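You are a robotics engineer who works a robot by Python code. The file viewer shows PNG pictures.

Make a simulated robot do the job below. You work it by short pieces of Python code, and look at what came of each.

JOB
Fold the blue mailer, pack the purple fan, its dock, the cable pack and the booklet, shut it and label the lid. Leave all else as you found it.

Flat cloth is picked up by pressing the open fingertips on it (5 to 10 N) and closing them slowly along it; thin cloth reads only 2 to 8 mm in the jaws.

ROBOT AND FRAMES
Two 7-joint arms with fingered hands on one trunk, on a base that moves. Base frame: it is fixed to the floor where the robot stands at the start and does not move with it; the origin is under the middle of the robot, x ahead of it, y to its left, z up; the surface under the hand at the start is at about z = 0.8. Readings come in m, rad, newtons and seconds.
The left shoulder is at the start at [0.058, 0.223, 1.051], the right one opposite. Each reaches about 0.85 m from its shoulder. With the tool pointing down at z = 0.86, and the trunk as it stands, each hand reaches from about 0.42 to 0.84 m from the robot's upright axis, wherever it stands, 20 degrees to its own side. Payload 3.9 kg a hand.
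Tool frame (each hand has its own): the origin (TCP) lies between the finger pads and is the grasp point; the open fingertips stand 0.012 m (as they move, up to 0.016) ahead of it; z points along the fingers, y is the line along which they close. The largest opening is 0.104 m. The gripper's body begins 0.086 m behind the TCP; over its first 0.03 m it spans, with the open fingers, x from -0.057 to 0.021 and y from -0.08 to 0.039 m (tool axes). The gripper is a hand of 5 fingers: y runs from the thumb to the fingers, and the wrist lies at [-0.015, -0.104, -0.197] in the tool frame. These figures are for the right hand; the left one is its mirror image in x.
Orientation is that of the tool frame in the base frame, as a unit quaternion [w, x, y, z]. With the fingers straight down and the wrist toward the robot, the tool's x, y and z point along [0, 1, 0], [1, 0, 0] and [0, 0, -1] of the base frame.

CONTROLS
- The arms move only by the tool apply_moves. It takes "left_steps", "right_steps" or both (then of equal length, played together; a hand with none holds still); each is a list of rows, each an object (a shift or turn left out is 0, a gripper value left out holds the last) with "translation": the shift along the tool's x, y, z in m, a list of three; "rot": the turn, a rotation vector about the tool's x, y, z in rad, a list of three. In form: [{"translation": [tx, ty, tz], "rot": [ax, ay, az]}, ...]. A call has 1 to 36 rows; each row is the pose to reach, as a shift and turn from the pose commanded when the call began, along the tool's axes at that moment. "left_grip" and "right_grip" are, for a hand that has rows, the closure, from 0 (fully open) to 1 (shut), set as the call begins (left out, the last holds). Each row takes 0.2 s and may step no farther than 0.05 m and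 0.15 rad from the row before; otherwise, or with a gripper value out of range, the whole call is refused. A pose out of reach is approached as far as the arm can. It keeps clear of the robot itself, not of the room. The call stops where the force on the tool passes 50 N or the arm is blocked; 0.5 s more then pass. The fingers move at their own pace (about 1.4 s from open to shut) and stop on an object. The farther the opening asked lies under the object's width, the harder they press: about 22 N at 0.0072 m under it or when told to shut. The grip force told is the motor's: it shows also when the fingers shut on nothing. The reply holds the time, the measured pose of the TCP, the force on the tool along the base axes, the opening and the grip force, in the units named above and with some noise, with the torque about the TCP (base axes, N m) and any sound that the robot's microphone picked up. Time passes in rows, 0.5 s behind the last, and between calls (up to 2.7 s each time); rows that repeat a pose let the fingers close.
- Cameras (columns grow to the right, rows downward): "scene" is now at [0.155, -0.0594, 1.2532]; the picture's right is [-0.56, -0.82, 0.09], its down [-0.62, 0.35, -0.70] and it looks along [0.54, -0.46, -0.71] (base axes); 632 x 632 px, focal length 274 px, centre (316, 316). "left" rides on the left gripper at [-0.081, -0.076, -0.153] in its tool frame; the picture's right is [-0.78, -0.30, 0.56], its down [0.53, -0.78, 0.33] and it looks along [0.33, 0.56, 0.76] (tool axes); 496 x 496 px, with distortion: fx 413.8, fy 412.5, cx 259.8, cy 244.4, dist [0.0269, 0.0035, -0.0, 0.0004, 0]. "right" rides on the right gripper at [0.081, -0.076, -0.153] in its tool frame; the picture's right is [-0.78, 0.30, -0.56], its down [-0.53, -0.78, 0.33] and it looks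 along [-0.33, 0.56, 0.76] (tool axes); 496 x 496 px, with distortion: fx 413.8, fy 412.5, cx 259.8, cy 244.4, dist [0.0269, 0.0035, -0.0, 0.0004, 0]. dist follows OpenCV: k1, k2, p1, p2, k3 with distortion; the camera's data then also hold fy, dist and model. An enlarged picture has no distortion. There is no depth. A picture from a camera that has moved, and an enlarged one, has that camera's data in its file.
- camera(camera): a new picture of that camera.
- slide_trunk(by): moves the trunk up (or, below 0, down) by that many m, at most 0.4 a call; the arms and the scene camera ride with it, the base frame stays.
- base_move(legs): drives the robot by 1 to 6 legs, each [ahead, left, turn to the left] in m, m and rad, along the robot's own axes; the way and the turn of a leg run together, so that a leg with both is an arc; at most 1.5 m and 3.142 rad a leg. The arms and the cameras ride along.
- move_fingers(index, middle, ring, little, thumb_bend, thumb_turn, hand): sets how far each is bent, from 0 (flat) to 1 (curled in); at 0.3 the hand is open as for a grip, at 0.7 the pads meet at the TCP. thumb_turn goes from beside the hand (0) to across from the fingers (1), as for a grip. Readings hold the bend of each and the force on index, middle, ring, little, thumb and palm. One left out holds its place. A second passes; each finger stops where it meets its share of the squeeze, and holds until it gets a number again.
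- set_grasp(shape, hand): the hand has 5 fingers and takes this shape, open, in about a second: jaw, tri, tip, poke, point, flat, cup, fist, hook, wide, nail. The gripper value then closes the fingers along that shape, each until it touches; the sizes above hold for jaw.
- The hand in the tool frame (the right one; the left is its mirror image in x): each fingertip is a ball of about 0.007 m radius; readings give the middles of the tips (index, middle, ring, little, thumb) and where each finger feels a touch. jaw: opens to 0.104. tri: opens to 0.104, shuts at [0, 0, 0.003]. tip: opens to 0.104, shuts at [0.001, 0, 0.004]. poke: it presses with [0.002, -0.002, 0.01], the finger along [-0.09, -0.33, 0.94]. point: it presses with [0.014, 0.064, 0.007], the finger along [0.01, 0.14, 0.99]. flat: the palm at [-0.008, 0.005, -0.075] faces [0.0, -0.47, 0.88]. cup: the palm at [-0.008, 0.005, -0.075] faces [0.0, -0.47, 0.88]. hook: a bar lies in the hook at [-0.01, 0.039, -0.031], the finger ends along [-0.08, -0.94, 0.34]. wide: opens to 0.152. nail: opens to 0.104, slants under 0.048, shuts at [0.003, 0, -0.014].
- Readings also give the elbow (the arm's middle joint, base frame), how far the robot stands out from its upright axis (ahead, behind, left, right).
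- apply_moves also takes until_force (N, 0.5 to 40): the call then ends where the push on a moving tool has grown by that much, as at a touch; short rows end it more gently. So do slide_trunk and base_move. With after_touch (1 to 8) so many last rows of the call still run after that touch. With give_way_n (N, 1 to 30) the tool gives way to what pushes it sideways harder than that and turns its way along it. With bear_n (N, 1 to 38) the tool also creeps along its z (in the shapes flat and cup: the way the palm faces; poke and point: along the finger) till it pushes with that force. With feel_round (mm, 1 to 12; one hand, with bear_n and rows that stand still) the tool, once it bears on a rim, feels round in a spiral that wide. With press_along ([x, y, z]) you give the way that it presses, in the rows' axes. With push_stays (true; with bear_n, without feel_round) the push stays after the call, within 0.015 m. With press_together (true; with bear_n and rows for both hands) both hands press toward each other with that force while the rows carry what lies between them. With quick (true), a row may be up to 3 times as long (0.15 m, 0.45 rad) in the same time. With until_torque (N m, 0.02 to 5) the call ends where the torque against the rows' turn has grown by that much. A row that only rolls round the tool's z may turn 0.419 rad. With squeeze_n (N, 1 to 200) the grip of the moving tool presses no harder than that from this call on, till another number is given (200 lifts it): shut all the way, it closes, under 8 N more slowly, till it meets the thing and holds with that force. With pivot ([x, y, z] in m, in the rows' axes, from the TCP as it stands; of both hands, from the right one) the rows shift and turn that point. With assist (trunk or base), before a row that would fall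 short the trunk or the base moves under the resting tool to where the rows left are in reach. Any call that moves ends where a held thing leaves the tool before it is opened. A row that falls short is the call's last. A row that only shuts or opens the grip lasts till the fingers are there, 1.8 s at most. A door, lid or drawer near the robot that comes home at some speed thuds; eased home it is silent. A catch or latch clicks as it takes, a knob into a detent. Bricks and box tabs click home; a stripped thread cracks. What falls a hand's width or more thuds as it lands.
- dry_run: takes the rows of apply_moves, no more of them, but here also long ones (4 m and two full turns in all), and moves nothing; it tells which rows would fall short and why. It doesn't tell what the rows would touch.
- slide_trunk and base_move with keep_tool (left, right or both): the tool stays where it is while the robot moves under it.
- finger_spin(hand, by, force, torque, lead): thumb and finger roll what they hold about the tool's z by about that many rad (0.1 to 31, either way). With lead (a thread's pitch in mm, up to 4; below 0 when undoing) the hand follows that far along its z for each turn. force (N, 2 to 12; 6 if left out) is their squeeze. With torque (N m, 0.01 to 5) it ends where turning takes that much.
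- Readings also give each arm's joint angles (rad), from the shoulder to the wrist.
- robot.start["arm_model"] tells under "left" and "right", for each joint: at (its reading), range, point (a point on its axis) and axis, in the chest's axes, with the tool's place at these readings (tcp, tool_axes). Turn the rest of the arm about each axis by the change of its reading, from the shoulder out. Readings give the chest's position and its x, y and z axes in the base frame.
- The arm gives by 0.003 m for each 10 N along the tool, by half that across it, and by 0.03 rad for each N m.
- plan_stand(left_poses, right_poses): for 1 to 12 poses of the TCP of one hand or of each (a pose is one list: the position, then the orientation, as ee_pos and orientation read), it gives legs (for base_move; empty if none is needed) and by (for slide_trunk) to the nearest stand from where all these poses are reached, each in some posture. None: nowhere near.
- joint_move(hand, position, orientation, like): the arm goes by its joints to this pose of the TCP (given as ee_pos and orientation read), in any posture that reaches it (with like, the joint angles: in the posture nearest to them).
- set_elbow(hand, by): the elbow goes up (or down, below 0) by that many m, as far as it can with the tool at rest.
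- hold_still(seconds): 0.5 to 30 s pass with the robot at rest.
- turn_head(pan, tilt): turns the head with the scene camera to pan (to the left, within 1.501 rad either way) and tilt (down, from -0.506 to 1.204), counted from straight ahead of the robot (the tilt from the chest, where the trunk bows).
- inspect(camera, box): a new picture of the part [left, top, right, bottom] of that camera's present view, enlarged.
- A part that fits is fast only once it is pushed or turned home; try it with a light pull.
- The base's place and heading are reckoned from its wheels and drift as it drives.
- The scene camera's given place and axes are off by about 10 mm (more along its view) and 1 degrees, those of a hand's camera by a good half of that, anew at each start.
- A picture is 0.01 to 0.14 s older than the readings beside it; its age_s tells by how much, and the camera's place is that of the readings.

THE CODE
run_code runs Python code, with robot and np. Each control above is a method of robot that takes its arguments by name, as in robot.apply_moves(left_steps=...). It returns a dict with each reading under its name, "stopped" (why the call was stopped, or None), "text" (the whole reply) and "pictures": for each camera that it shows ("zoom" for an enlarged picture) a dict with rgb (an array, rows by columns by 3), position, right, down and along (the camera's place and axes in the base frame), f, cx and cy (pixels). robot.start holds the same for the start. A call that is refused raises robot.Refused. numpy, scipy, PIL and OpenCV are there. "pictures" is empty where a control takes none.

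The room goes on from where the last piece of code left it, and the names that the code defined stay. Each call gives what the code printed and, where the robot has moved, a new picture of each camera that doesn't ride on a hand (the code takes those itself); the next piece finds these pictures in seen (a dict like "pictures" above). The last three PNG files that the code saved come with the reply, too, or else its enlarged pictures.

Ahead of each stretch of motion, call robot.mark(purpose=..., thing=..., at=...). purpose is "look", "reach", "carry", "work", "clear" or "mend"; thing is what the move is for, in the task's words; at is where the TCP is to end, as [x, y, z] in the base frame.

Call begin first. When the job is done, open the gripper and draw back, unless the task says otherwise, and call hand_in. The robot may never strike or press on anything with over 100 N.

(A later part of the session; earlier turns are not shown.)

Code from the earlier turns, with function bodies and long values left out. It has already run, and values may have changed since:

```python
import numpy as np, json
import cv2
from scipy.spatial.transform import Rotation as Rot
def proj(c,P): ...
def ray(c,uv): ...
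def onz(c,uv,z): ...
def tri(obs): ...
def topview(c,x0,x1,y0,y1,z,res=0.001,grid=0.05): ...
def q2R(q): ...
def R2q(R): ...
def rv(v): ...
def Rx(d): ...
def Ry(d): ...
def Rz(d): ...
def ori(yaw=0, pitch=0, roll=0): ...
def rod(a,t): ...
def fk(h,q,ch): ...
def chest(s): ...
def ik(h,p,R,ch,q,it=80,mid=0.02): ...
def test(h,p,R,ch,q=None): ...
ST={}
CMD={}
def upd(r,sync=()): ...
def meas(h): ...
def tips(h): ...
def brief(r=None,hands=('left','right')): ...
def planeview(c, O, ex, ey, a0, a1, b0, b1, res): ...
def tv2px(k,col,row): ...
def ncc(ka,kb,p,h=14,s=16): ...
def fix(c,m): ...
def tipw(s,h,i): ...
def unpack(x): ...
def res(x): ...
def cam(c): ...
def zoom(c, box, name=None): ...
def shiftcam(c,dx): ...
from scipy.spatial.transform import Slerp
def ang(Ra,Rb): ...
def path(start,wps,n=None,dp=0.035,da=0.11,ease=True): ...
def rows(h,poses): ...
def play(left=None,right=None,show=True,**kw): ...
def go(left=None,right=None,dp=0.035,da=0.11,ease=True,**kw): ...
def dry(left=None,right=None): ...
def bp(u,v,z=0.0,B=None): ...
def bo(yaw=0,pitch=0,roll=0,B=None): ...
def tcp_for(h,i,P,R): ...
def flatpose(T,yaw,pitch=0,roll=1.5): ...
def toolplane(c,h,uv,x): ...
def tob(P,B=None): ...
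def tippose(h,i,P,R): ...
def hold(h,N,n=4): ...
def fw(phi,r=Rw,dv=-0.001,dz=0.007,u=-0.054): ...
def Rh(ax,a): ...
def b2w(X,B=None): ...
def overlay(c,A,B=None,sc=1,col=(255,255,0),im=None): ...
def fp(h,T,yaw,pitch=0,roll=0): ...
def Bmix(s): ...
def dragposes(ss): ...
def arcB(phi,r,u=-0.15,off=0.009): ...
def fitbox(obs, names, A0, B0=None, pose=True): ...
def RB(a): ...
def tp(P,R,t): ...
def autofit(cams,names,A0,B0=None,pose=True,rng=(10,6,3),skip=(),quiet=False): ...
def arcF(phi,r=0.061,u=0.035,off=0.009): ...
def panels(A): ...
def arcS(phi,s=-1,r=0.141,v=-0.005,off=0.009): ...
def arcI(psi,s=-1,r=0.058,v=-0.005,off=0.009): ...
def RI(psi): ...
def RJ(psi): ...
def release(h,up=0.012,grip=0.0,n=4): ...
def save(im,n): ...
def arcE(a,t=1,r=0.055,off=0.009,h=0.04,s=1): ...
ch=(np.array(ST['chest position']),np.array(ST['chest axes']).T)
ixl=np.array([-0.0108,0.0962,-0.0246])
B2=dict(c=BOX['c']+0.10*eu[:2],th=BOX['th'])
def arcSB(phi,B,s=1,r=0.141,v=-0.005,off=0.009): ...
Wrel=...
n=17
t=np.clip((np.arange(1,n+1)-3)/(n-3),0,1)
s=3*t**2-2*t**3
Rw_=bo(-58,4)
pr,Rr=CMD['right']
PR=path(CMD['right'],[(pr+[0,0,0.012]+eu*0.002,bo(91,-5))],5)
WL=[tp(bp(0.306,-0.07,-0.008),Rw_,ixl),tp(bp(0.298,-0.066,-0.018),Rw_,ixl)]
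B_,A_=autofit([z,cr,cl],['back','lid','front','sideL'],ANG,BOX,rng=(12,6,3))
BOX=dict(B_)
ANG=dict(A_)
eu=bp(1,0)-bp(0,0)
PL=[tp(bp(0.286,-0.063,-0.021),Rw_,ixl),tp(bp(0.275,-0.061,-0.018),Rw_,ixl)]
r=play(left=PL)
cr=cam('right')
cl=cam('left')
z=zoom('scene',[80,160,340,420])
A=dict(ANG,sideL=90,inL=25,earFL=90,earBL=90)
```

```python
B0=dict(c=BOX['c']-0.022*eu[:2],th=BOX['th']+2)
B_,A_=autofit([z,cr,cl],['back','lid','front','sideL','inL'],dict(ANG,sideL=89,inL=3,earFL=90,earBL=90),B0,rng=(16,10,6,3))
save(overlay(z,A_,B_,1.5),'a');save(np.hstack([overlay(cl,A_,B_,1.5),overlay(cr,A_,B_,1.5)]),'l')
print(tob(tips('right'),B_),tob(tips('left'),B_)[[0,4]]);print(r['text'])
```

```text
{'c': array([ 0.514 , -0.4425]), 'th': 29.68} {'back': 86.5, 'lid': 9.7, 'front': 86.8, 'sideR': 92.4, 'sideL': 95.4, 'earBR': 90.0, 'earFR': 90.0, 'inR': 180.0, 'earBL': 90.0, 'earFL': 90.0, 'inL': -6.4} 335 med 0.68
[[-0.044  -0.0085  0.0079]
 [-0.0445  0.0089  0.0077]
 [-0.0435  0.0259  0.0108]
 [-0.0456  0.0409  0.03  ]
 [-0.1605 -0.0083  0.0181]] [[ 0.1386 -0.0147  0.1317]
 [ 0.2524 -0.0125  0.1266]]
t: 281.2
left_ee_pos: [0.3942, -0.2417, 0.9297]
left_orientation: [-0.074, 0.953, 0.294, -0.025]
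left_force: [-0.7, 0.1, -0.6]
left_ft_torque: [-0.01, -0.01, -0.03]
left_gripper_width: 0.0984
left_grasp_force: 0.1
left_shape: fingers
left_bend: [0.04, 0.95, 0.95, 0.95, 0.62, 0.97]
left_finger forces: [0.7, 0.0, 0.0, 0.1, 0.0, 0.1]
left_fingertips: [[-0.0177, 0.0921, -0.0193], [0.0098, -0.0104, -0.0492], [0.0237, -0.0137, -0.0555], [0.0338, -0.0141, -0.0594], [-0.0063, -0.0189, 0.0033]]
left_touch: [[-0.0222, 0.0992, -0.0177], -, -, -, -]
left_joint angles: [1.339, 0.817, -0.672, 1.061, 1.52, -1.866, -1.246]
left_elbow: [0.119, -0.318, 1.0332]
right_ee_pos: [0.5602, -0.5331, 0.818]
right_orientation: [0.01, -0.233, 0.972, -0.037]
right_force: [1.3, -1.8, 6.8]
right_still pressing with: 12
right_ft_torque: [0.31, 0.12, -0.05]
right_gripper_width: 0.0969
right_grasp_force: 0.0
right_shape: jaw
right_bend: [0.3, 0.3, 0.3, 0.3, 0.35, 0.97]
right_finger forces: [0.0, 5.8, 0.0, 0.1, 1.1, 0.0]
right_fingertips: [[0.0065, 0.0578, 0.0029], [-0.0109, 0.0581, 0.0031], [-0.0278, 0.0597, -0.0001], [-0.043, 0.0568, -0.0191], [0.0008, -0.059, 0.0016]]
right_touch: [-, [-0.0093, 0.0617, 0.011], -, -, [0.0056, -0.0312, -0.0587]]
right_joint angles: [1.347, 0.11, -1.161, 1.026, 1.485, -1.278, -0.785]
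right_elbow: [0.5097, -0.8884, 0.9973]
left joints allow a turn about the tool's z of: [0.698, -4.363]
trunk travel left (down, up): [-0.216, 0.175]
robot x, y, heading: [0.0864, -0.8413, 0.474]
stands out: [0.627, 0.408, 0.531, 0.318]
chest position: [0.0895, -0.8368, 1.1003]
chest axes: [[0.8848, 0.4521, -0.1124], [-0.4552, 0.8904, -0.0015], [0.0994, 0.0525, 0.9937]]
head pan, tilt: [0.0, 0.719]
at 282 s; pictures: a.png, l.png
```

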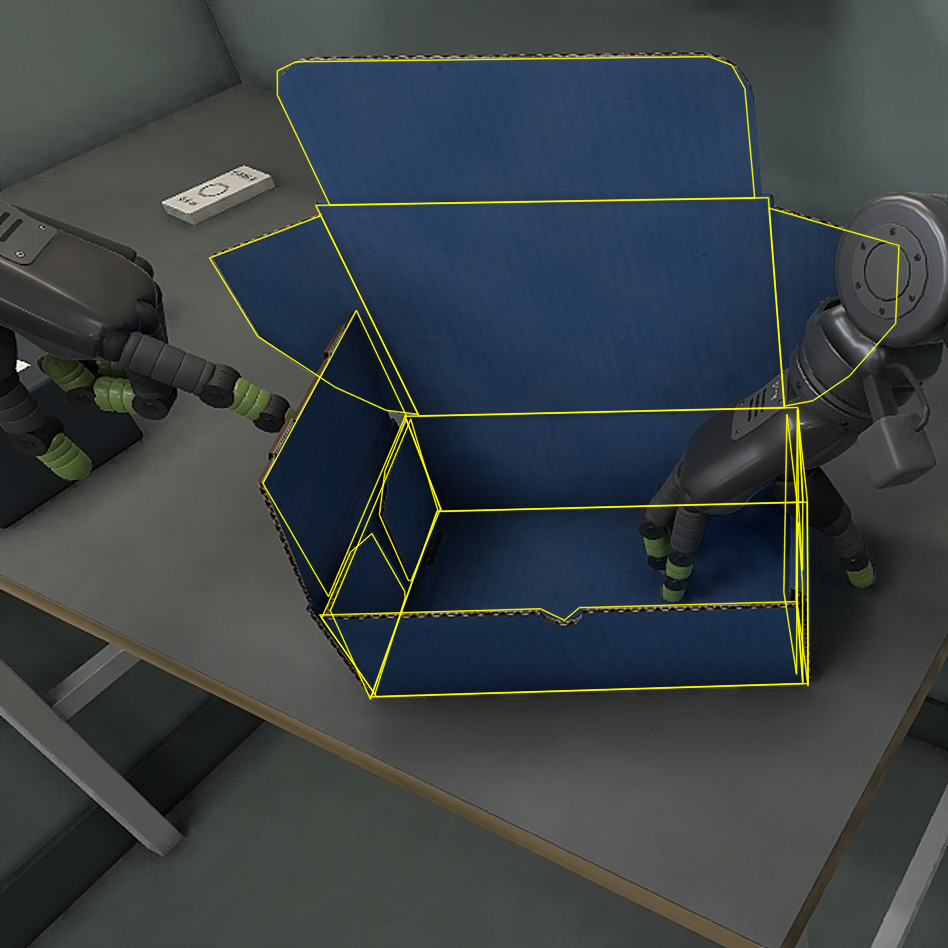

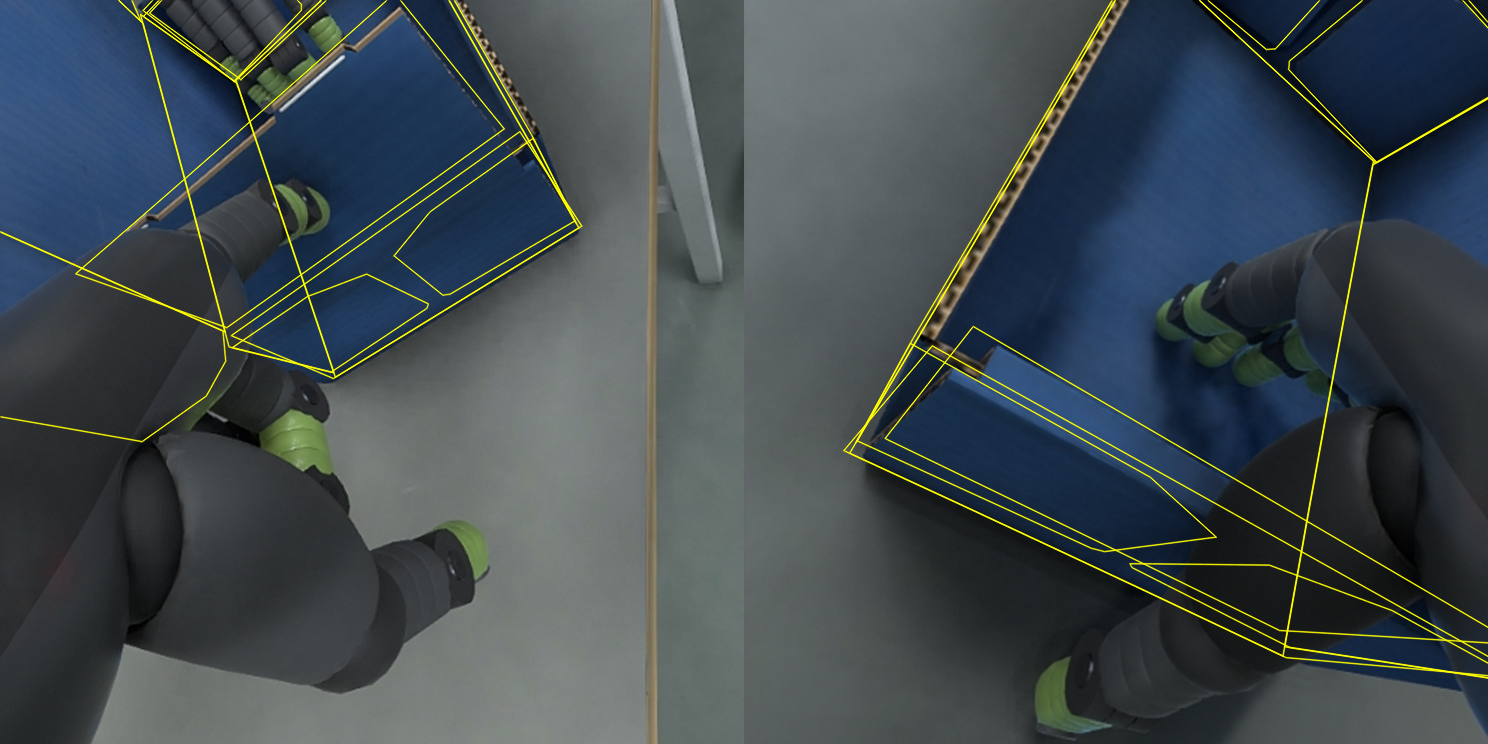

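```python
BOX=dict(B_);ANG=dict(A_,sideL=90,inL=0);eu=bp(1,0)-bp(0,0);ev=bp(0,1)-bp(0,0)
mdh=np.array([0.0113,0.037,0.008])
def RJL(psi): return bo(-88,np.interp(psi,[20,120],[8,0]))
p0,R0=CMD['left'];p1,R1=tp(arcI(15,s=1,v=0.003,r=0.055),RJL(15),mdh)
sl=Slerp([0,1],Rot.from_matrix([R0,R1]))
PL=[(p0+(p1-p0)*k+[0,0,0.006*np.sin(np.pi*k)],sl(k).as_matrix()) for k in (0.03,0.12,0.3,0.5,0.7,0.87,1.0)]
PL+=[tp(arcI(a,s=1,v=0.003,r=0.056),RJL(a),mdh) for a in (26,38,50,62,74)]
robot.mark(purpose='work',thing='left inner wall of the mailer',at=[float(x) for x in PL[-1][0]])
r=play(left=PL,left_grip=0.42)
print(ST['left_fingertips'],ST.get('left_touch'))
cr=cam('right');cl=cam('left')
z=zoom('scene',[100,170,340,410])
B_,A_=autofit([z,cr,cl],['back','lid','front'],dict(ANG,inL=74),BOX,rng=(16,10,6,3))
print(tob(tips('left'),B_))
save(np.hstack([z['rgb'],overlay(z,A_,B_)]),'a');save(np.hstack([overlay(cl,A_,B_,1.5),overlay(cr,A_,B_,1.5)]),'l')
```

```text
> left joints allow a turn about the tool's z of: [1.745, -4.014]
left p [ 0.4465 -0.3527  0.9102] F [-0.5, 2.5, 0.9] w 0.0608 ff [1.9, 0.0, 0.1, 0.0, 0.0, 0.0] q [1.182, 0.738, -0.613, 1.276, 1.674, -1.693, -1.065]
right p [ 0.5601 -0.5329  0.818 ] F [1.4, -2.1, 12.2] w 0.0936 ff [0.1, 11.1, 0.0, 0.0, 0.4, 0.0] q [1.342, 0.115, -1.155, 1.033, 1.487, -1.269, -0.789]
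[[-0.0052, 0.0358, 0.0044], [0.0115, 0.0368, 0.0043], [0.0266, 0.0384, 0.0001], [0.0429, 0.0397, -0.0123], [0.0, -0.038, 0.0033]] [[-0.0093, 0.0381, 0.0107], None, None, None, None]
{'c': array([ 0.5143, -0.4427]), 'th': 29.73} {'back': 87.9, 'lid': 8.1, 'front': 87.0, 'sideR': 92.4, 'sideL': 90.0, 'earBR': 90.0, 'earFR': 90.0, 'inR': 180.0, 'earBL': 90.0, 'earFL': 90.0, 'inL': 74.0} 345 med 0.53
[[ 0.0756 -0.0181  0.1053]
 [ 0.0752 -0.0013  0.1054]
 [ 0.0745  0.0138  0.1097]
 [ 0.0746  0.0301  0.1221]
 [ 0.1495 -0.0157  0.1017]]
at 285 s; pictures: scene, a.png, l.png
```

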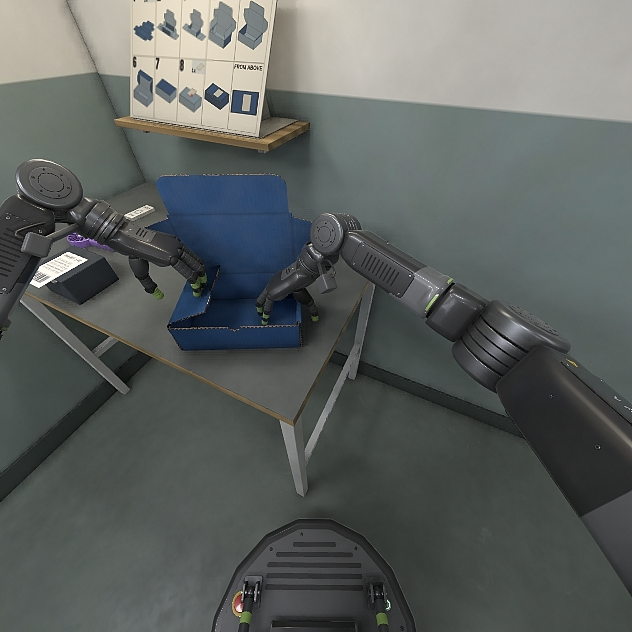

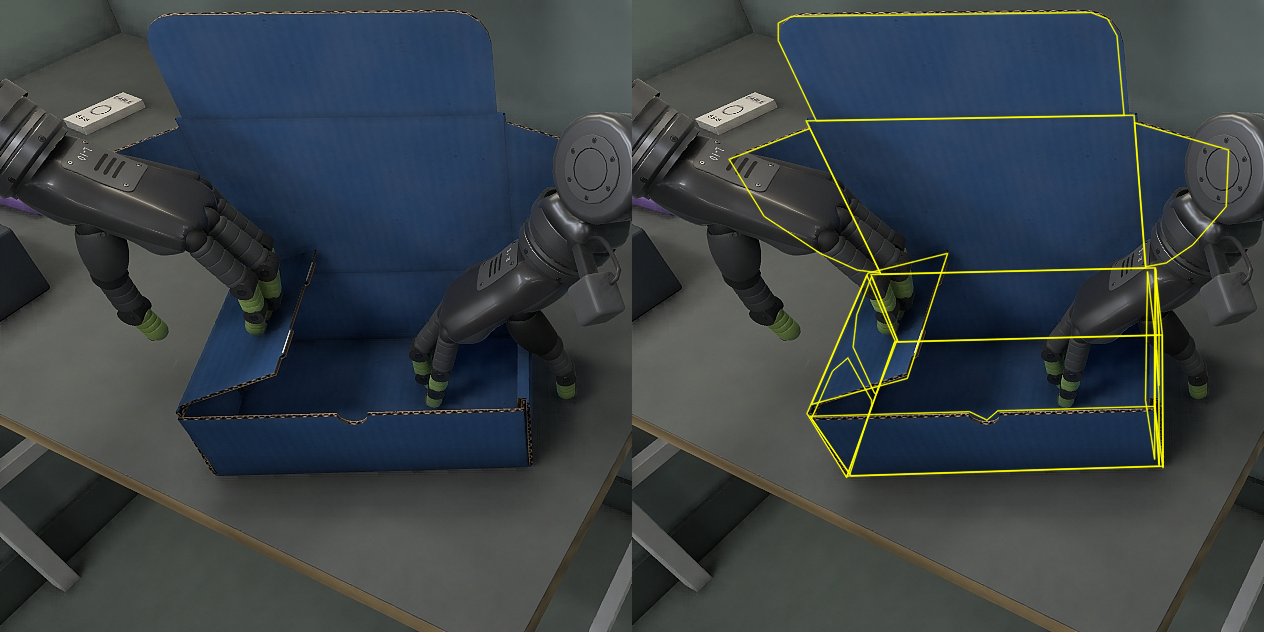

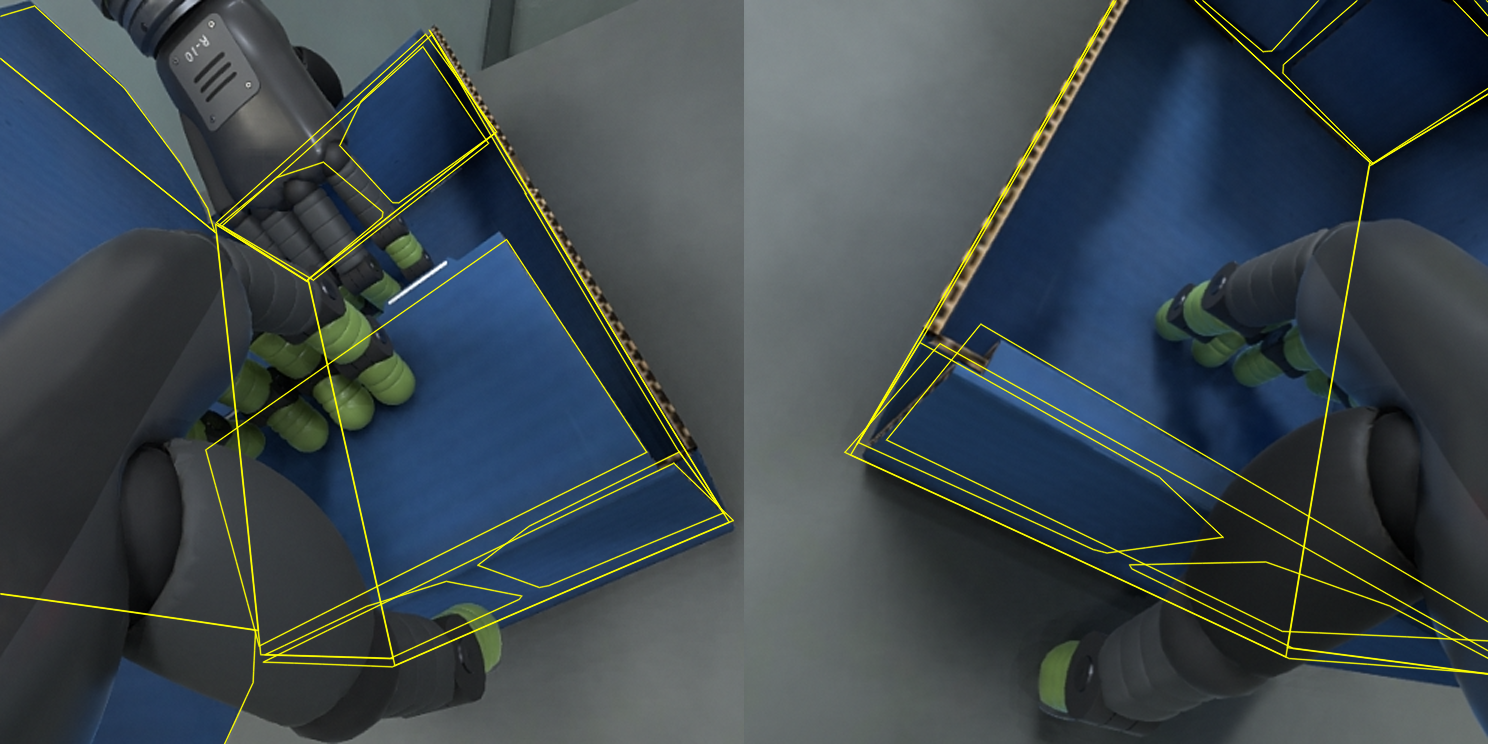

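```python
BOX=dict(B_);ANG=dict(A_);eu=bp(1,0)-bp(0,0);ev=bp(0,1)-bp(0,0)
Rp=bo(-90,2)
W=[(bp(0.1105,-0.006,0.09),Rp),(bp(0.110,-0.003,0.065),Rp),(bp(0.111,-0.002,0.038),Rp)]
robot.mark(purpose='work',thing='left inner wall of the mailer',at=[float(x) for x in bp(0.1265,-0.002,0.036)])
r=go(left=W,dp=0.011,left_grip=0.58)
print(tob(tips('left')))
za=zoom('scene',[140,240,280,380])
if not r['stopped']:
    r=play(left=[(bp(0.111+0.0155*min(1,i/4),-0.002,0.037),Rp) for i in range(1,8)],left_grip=1.0,squeeze_n=200)
    print(tob(tips('left')),ST.get('left_touch'))
cr=cam('right');cl=cam('left')
z=zoom('scene',[140,240,280,380])
save(np.hstack([za['rgb'],z['rgb']]),'a');save(np.hstack([cv2.resize(cl['rgb'],None,fx=1.5,fy=1.5),cv2.resize(cr['rgb'],None,fx=1.5,fy=1.5)]),'l')
```

```text
> left joints allow a turn about the tool's z of: [1.745, -4.014]
left p [ 0.4539 -0.3484  0.839 ] F [1.1, -0.8, 2.0] w 0.0455 ff [1.1, 1.0, 0.0, 0.0, 0.0, 0.0] q [1.096, 0.698, -0.644, 1.19, 1.609, -1.623, -1.213]
right p [ 0.5599 -0.533   0.8179] F [1.3, -1.9, 11.6] w 0.0955 ff [0.0, 10.6, 0.0, 0.0, 0.5, 0.0] q [1.342, 0.113, -1.155, 1.031, 1.487, -1.269, -0.789]
[[ 0.081  -0.0113  0.034 ]
 [ 0.0806  0.005   0.0323]
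 [ 0.082   0.021   0.0369]
 [ 0.0807  0.0381  0.0485]
 [ 0.1412 -0.0056  0.032 ]]
  > left joints allow a turn about the tool's z of: [1.745, -4.014]
left p [ 0.4455 -0.3355  0.8377] F [1.3, -1.6, 0.7] w 0.0226 ff [0.8, 0.6, 0.5, 0.9, 0.7, 0.1] q [1.096, 0.714, -0.637, 1.168, 1.616, -1.639, -1.246]
right p [ 0.56   -0.5327  0.8182] F [1.8, -1.6, 11.8] w 0.0936 ff [0.0, 11.3, 0.0, 0.0, 0.4, 0.0] q [1.342, 0.115, -1.155, 1.035, 1.487, -1.267, -0.787]
[[ 0.0967 -0.0131  0.0314]
 [ 0.0983  0.0046  0.0317]
 [ 0.0984  0.0211  0.0359]
 [ 0.1035  0.0362  0.0477]
 [ 0.1362 -0.0069  0.0319]] [[-0.0057, 0.026, 0.0051], [0.0106, 0.0251, 0.0054], [0.0282, 0.0228, 0.0019], [0.0433, 0.0186, -0.011], [-0.0016, -0.0016, 0.0035]]
at 290 s; pictures: scene, a.png, l.png
```

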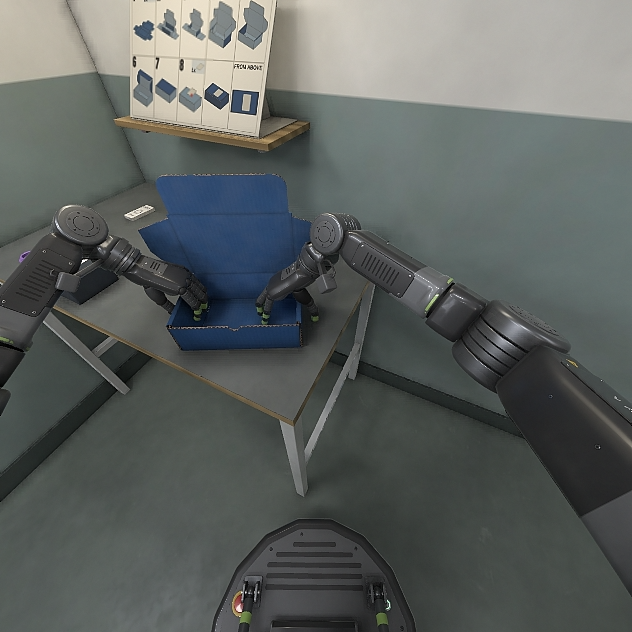

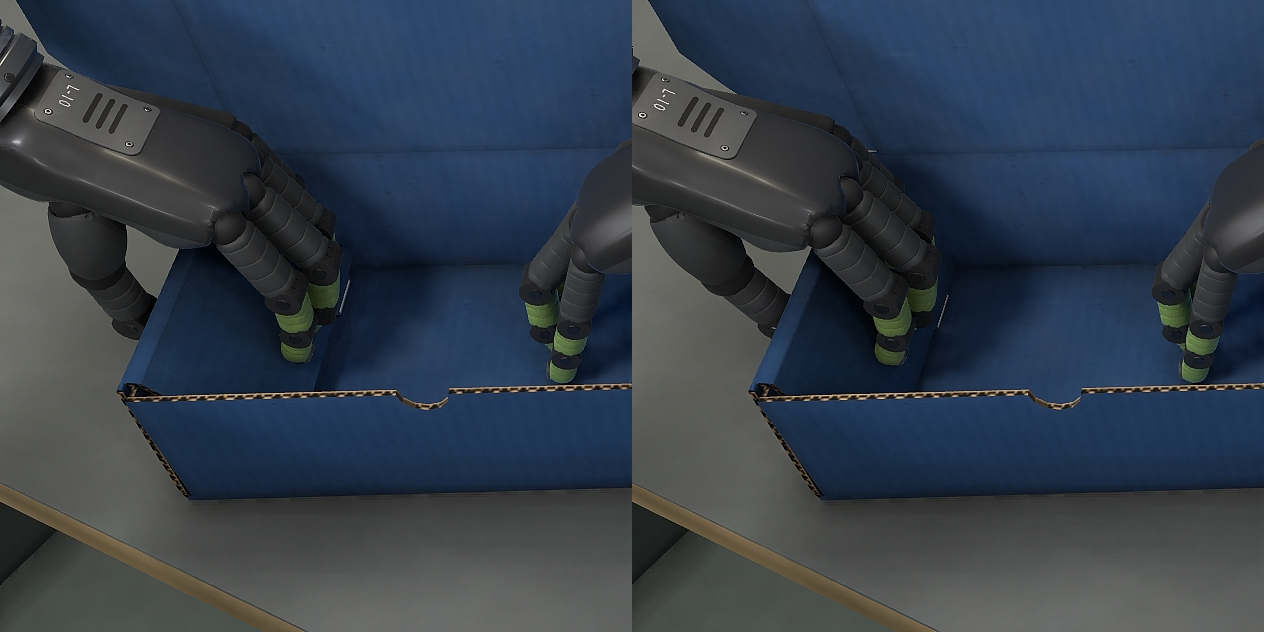

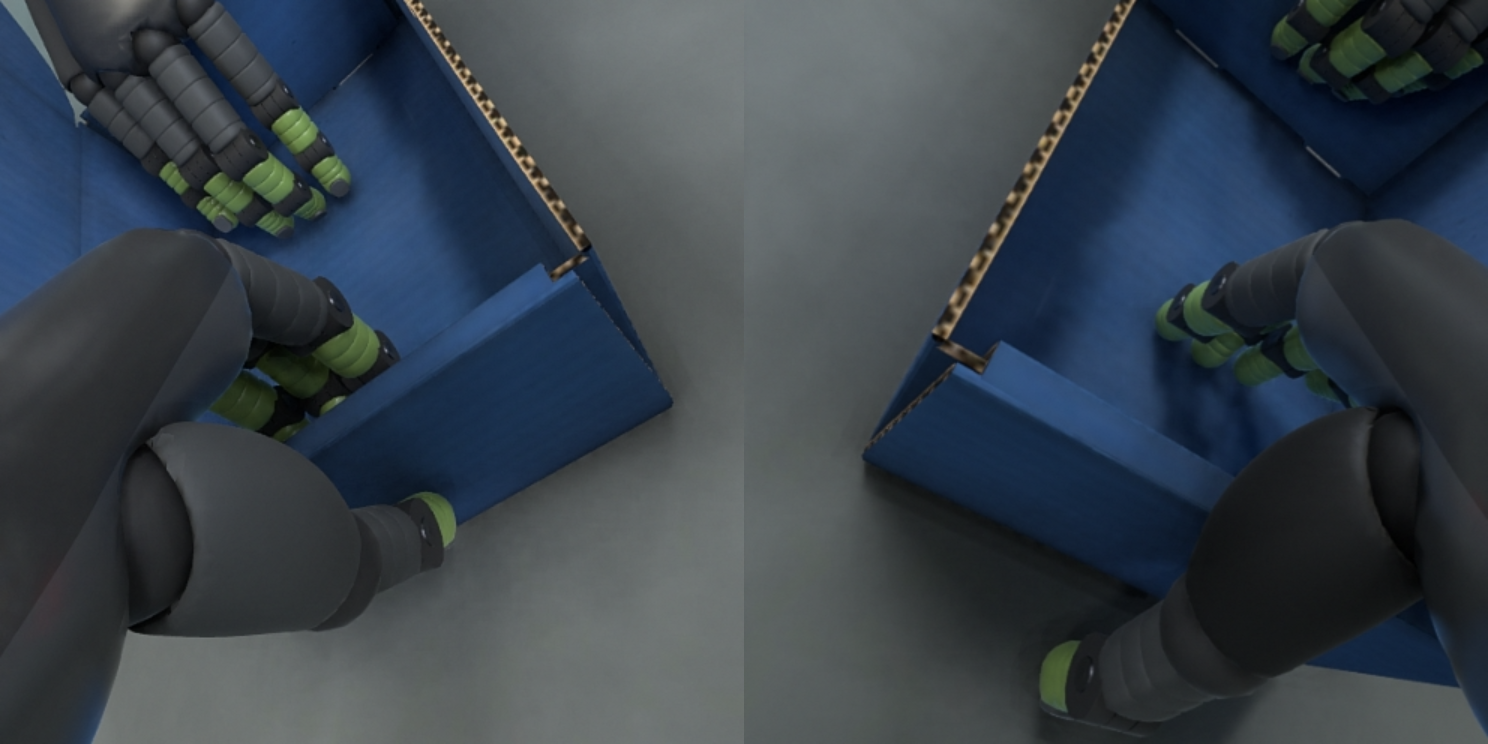

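```python
r=play(left=[CMD['left']]*4,left_grip=1.0,squeeze_n=200)
print(tob(tips('left')),ST.get('left_touch'),ST['left_grasp_force'])
cr=cam('right');cl=cam('left')
z=zoom('scene',[150,270,250,370])
save(np.hstack([z['rgb'],cv2.resize(cl['rgb'],(632,632)),cv2.resize(cr['rgb'],(632,632))]),'a')
```

```text
> left joints allow a turn about the tool's z of: [1.571, -4.189]
left p [ 0.4473 -0.3327  0.8387] F [-4.9, 1.1, -0.4] w 0.0208 ff [8.8, 3.8, 1.1, 0.0, 17.0, 0.0] q [1.101, 0.709, -0.639, 1.154, 1.613, -1.642, -1.253]
right p [ 0.5599 -0.5326  0.8181] F [1.9, -3.2, 11.2] w 0.0938 ff [0.1, 11.1, 0.0, 0.1, 0.5, 0.0] q [1.342, 0.115, -1.155, 1.033, 1.487, -1.269, -0.789]
[[ 0.1022 -0.0093  0.0323]
 [ 0.1042  0.0072  0.0333]
 [ 0.1023  0.0242  0.0373]
 [ 0.1046  0.0379  0.0487]
 [ 0.1337 -0.0042  0.0339]] [[-0.0058, 0.0221, 0.0039], [0.0123, 0.0217, 0.0049], [0.029, 0.0208, 0.001], None, [-0.0003, 0.0003, 0.0019]] 21.4
at 294 s; pictures: scene, a.png
```

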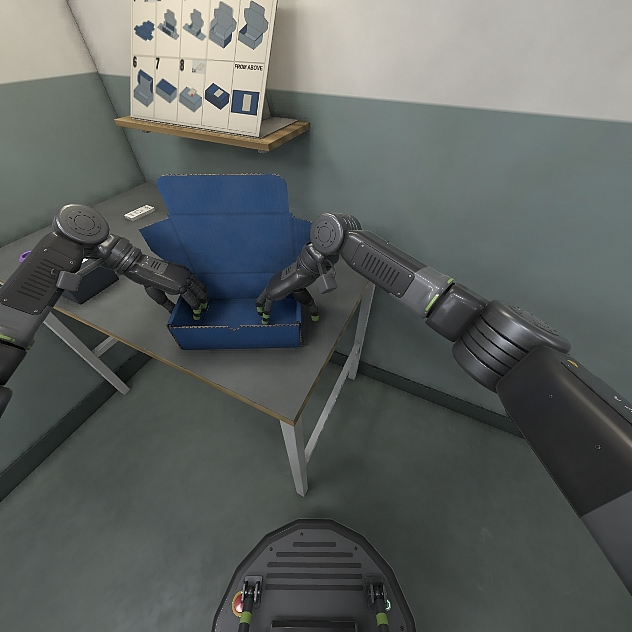

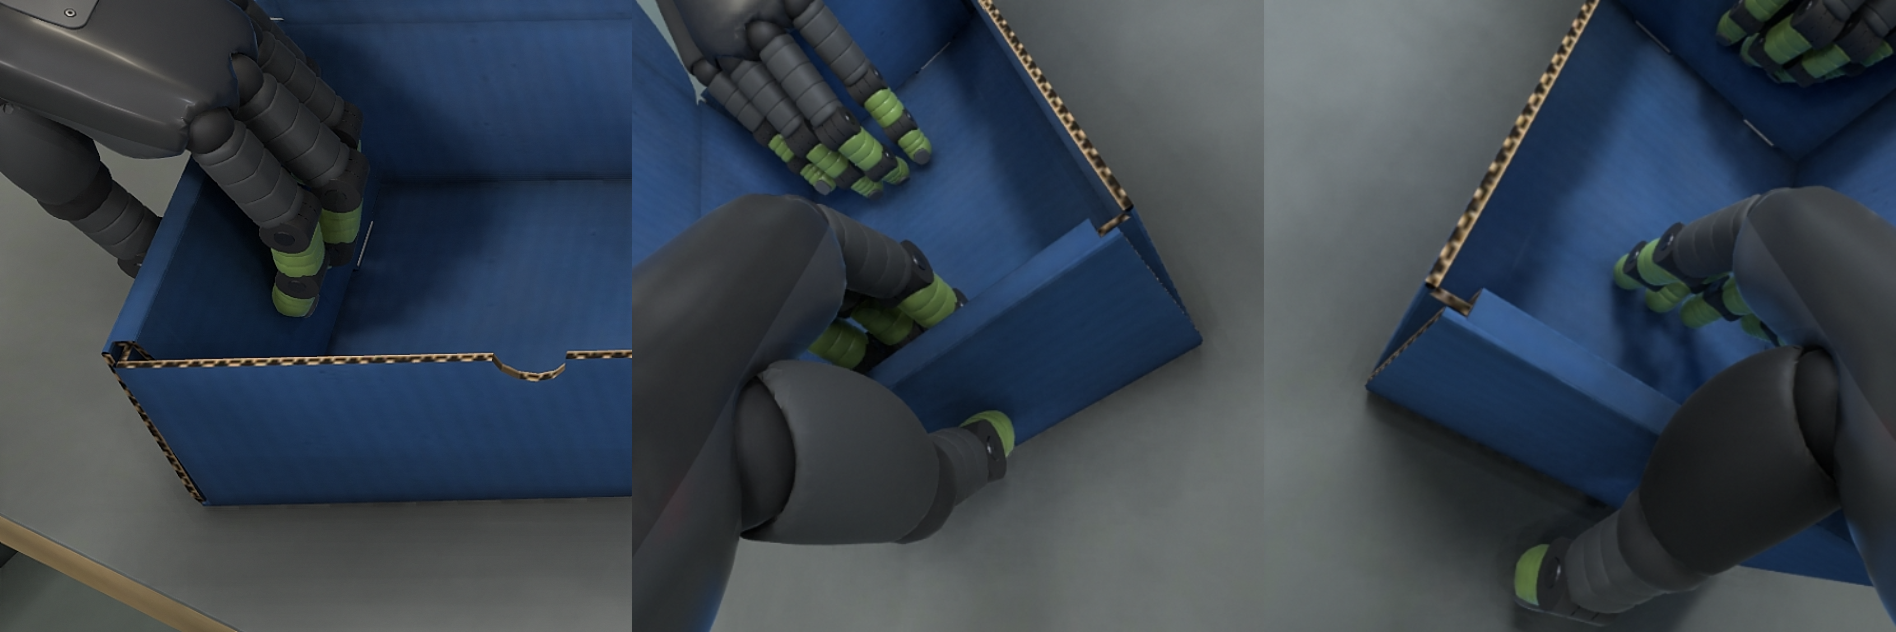

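```python
PL=[tp(bp(0.1175+0.001*i/5,-0.002,0.033+0.001*i/5),bo(-90,2+9*min(1,i/4)),[0,0.009,0.004]) for i in range(1,7)]
robot.mark(purpose='work',thing='left inner wall of the mailer',at=[float(x) for x in PL[-1][0]])
r=play(left=PL,left_grip=1.0,squeeze_n=200)
print(tob(tips('left')),ST.get('left_touch'),ST['left_grasp_force'])
cr=cam('right');cl=cam('left')
z=zoom('scene',[150,270,250,370])
save(np.hstack([z['rgb'],cv2.resize(cl['rgb'],(632,632)),cv2.resize(cr['rgb'],(632,632))]),'a')
```

```text
> left joints allow a turn about the tool's z of: [1.396, -4.189]
left p [ 0.4461 -0.3295  0.8368] F [-4.8, 5.4, -0.2] w 0.0141 ff [5.3, 1.3, 1.1, 1.7, 16.4, 0.0] q [1.068, 0.717, -0.593, 1.073, 1.735, -1.63, -1.346]
right p [ 0.5604 -0.5346  0.8183] F [3.8, -4.7, 11.7] w 0.1019 ff [0.1, 8.2, 0.1, 0.0, 6.1, 0.0] q [1.34, 0.119, -1.154, 1.033, 1.489, -1.269, -0.792]
[[ 0.1131 -0.0101  0.0344]
 [ 0.1132  0.0074  0.034 ]
 [ 0.1118  0.0244  0.0375]
 [ 0.1129  0.0388  0.0496]
 [ 0.1335 -0.0037  0.0325]] [[-0.0062, 0.0137, 0.002], [0.011, 0.0148, 0.0022], [0.0269, 0.0154, -0.0013], [0.0423, 0.0185, -0.0126], [-0.0012, 0.0048, 0.002]] 22.2
at 296 s; pictures: scene, a.png
```

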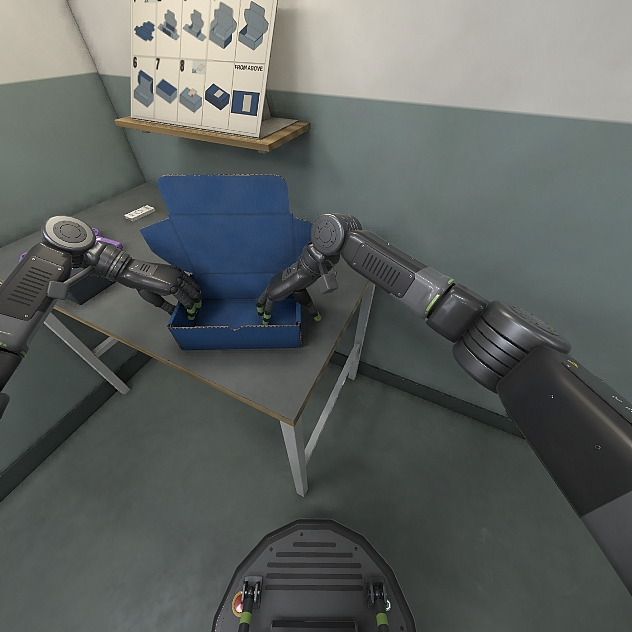

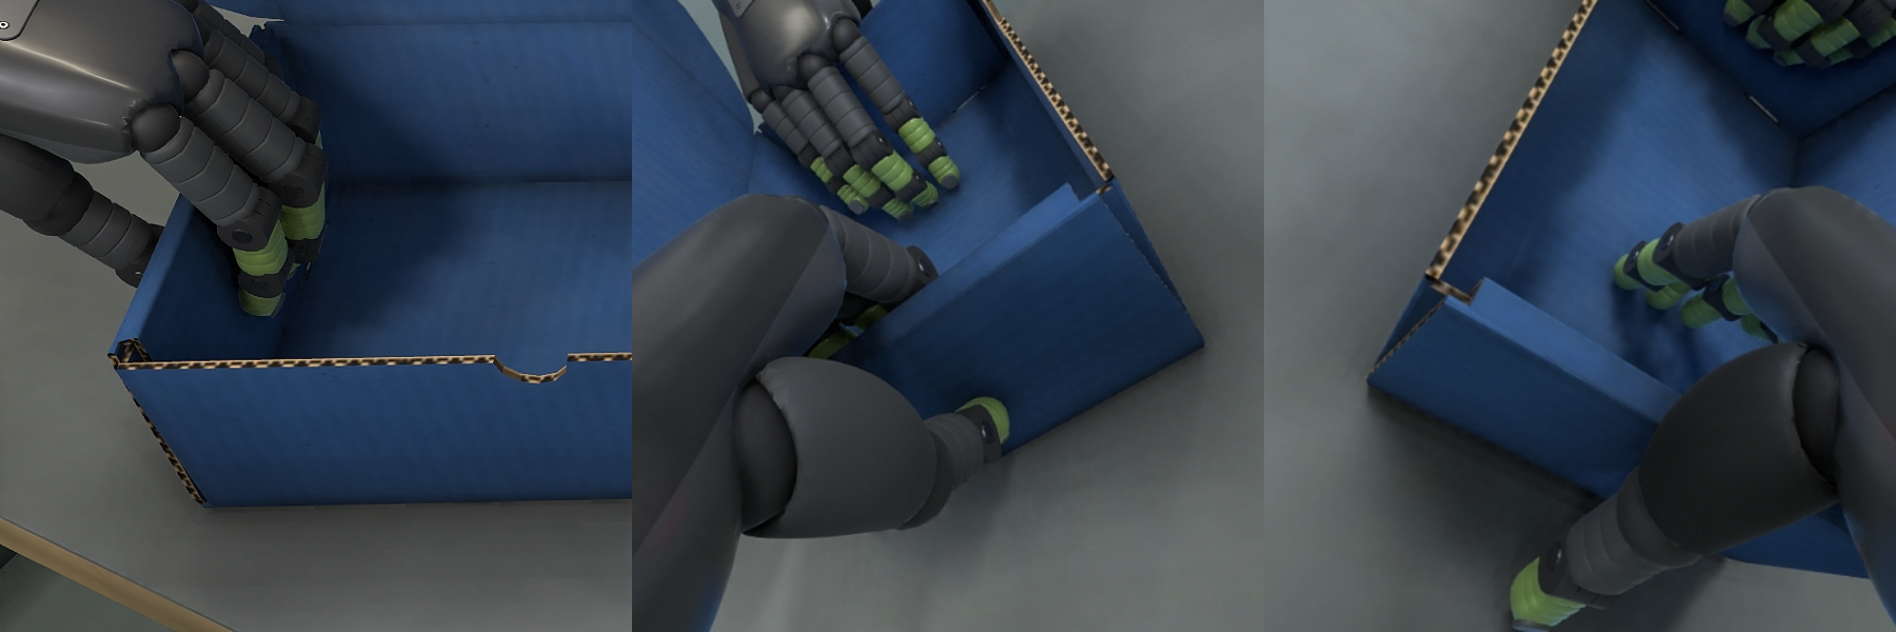

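```python
pl,Rl=CMD['left']
r=play(left=[(pl+eu*0.003,Rl),(pl+eu*0.005,Rl)],left_grip=1.0,squeeze_n=200)
print(tob(tips('left'))[[0,4]],ST.get('left_touch'))
PL=[tp(bp(0.1235,-0.002,0.034-0.0035*i),bo(-90,11-9*min(1,i/4)),[0,0.007,0.004]) for i in range(1,7)]
robot.mark(purpose='work',thing='left inner wall of the mailer',at=[float(x) for x in PL[-1][0]])
r=play(left=PL+[PL[-1]],left_grip=1.0,squeeze_n=7)
print(tob(tips('left')),ST.get('left_touch'),ST['left_grasp_force'])
cr=cam('right');cl=cam('left')
z=zoom('scene',[150,270,250,370])
save(np.hstack([z['rgb'],cv2.resize(cl['rgb'],(632,632)),cv2.resize(cr['rgb'],(632,632))]),'a')
```

```text
> left joints allow a turn about the tool's z of: [1.396, -4.189]
left p [ 0.4439 -0.3291  0.8375] F [0.5, -1.6, -0.6] w 0.0136 ff [7.6, 2.5, 2.3, 3.0, 14.4, 0.0] q [1.072, 0.717, -0.592, 1.061, 1.74, -1.641, -1.358]
right p [ 0.5604 -0.5323  0.8191] F [1.3, -1.8, 13.1] w 0.0946 ff [0.0, 12.0, 0.0, 0.0, 0.4, 0.0] q [1.34, 0.113, -1.155, 1.031, 1.489, -1.267, -0.791]
[[ 0.1136 -0.0102  0.0359]
 [ 0.1324 -0.0058  0.034 ]] [[-0.0059, 0.0151, 0.0014], [0.0115, 0.0147, 0.0022], [0.0279, 0.0161, -0.0019], [0.0419, 0.0174, -0.0132], [-0.0018, 0.006, 0.0025]]
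  > left joints allow a turn about the tool's z of: [1.571, -4.189]
  > heard: click, click
left p [ 0.4454 -0.3292  0.8212] F [-2.1, 2.8, 4.0] w 0.0133 ff [0.6, 0.5, 0.4, 0.4, 5.1, 0.0] q [1.087, 0.71, -0.658, 1.121, 1.623, -1.613, -1.3]
right p [ 0.5602 -0.5323  0.8188] F [1.8, -2.1, 12.1] w 0.0981 ff [0.0, 9.1, 0.0, 0.1, 2.8, 0.0] q [1.34, 0.112, -1.155, 1.026, 1.489, -1.267, -0.794]
[[ 0.1128 -0.0089  0.0165]
 [ 0.1113  0.0075  0.0173]
 [ 0.112   0.0246  0.0206]
 [ 0.1128  0.0381  0.0313]
 [ 0.1339 -0.005   0.0164]] [[-0.0053, 0.0134, 0.0035], [0.0112, 0.0142, 0.0038], [0.0279, 0.015, -0.001], None, [-0.0009, 0.005, 0.0024]] 6.8
at 300 s; pictures: scene, a.png
```

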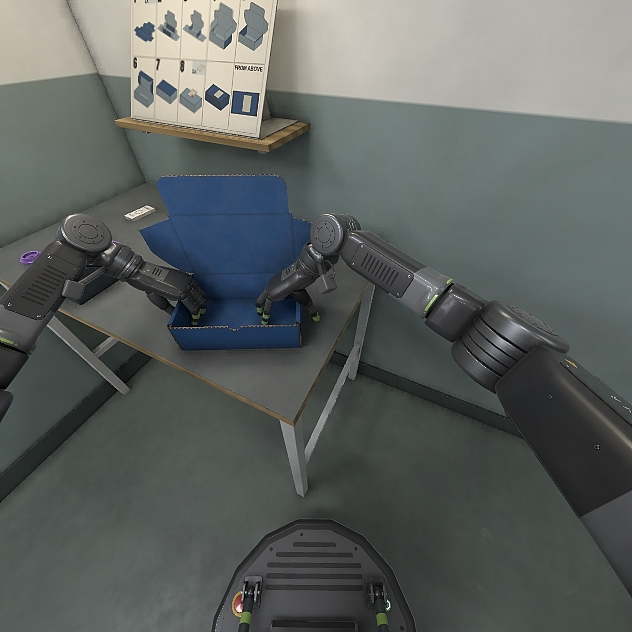

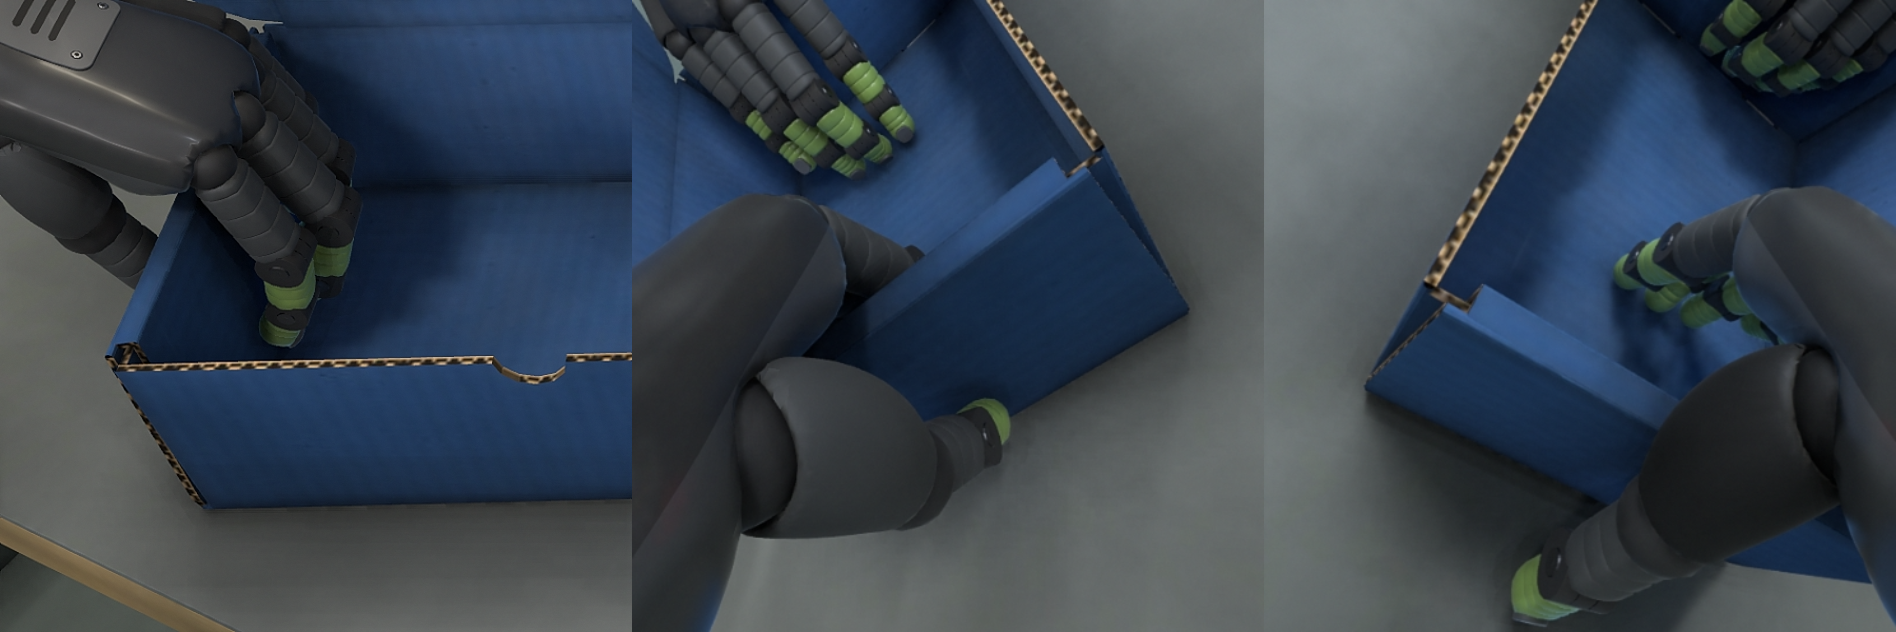

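```python
z=zoom('scene',[100,160,340,400])
B_,A_=autofit([z,cr,cl],['back','lid','front'],dict(ANG,inL=180),BOX,rng=(10,6,3))
BOX=dict(B_);ANG=dict(A_);eu=bp(1,0)-bp(0,0);ev=bp(0,1)-bp(0,0)
print(tob(meas('right')[0]),tob(tips('right')))
def rb(a,l,z,base=None):
    x,y,h=base or ST['robot x, y, heading'];return np.array([x+a*np.cos(h)-l*np.sin(h),y+a*np.sin(h)+l*np.cos(h),z])
BF=dict(c=np.array([0.515,-0.275]),th=0.0)
pl,Rl=CMD['left']
WL=[(pl+[0,0,0.05],Rl),(pl+[0,0,0.11]-ev*0.01,bo(-85,0)),(rb(0.42,0.37,0.99),ori(-15,5)),(rb(0.37,0.36,1.0),ori(27,10))]
dry(left=WL)
dry(right=[(bp(-0.127,-0.002,0.022),bo(90,2)),(bp(-0.127,-0.002,0.022,BF),bo(90,2,0,BF)),(bp(-0.127,-0.002,0.13,BF),bo(85,2,0,BF)),(rb(0.40,-0.22,1.0),ori(40,10))])
q=ST['right_joint angles'];q=test('right',bp(-0.127,-0.002,0.022,BF),bo(90,2,0,BF),ch,q)
save(overlay(z,ANG,BOX,1.5),'a')
```

```text
{'c': array([ 0.5142, -0.4422]), 'th': 29.26} {'back': 87.1, 'lid': 8.9, 'front': 86.6, 'sideR': 92.4, 'sideL': 90.0, 'earBR': 90.0, 'earFR': 90.0, 'inR': 180.0, 'earBL': 90.0, 'earFL': 90.0, 'inL': 180.0} 252 med 0.42
[[-0.1011 -0.0039  0.016 ]] [[-0.0433 -0.0079  0.0096]
 [-0.0432  0.0098  0.0083]
 [-0.0427  0.0265  0.0126]
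 [-0.0452  0.0415  0.0318]
 [-0.1599 -0.0067  0.0178]]
every row is in reach
left fingertips at the last pose, as now bent (base frame): [[0.27, -0.349, 0.999], [0.263, -0.333, 0.999], [0.255, -0.318, 1.003], [0.247, -0.307, 1.014], [0.249, -0.354, 0.996]]
every row is in reach
right fingertips at the last pose, as now bent (base frame): [[0.58, -0.809, 1.007], [0.592, -0.821, 1.007], [0.603, -0.834, 1.011], [0.608, -0.849, 1.03], [0.496, -0.888, 0.989]]
right [ 0.51 -0.4   0.82] err 0.000 0.000 [ 1.41 -0.16 -1.32  0.83  1.29 -0.93 -0.18] elbow [ 0.47 -0.81  1.02] wrist [ 0.53 -0.51  1.02]
at 300 s; pictures: scene, a.png
```

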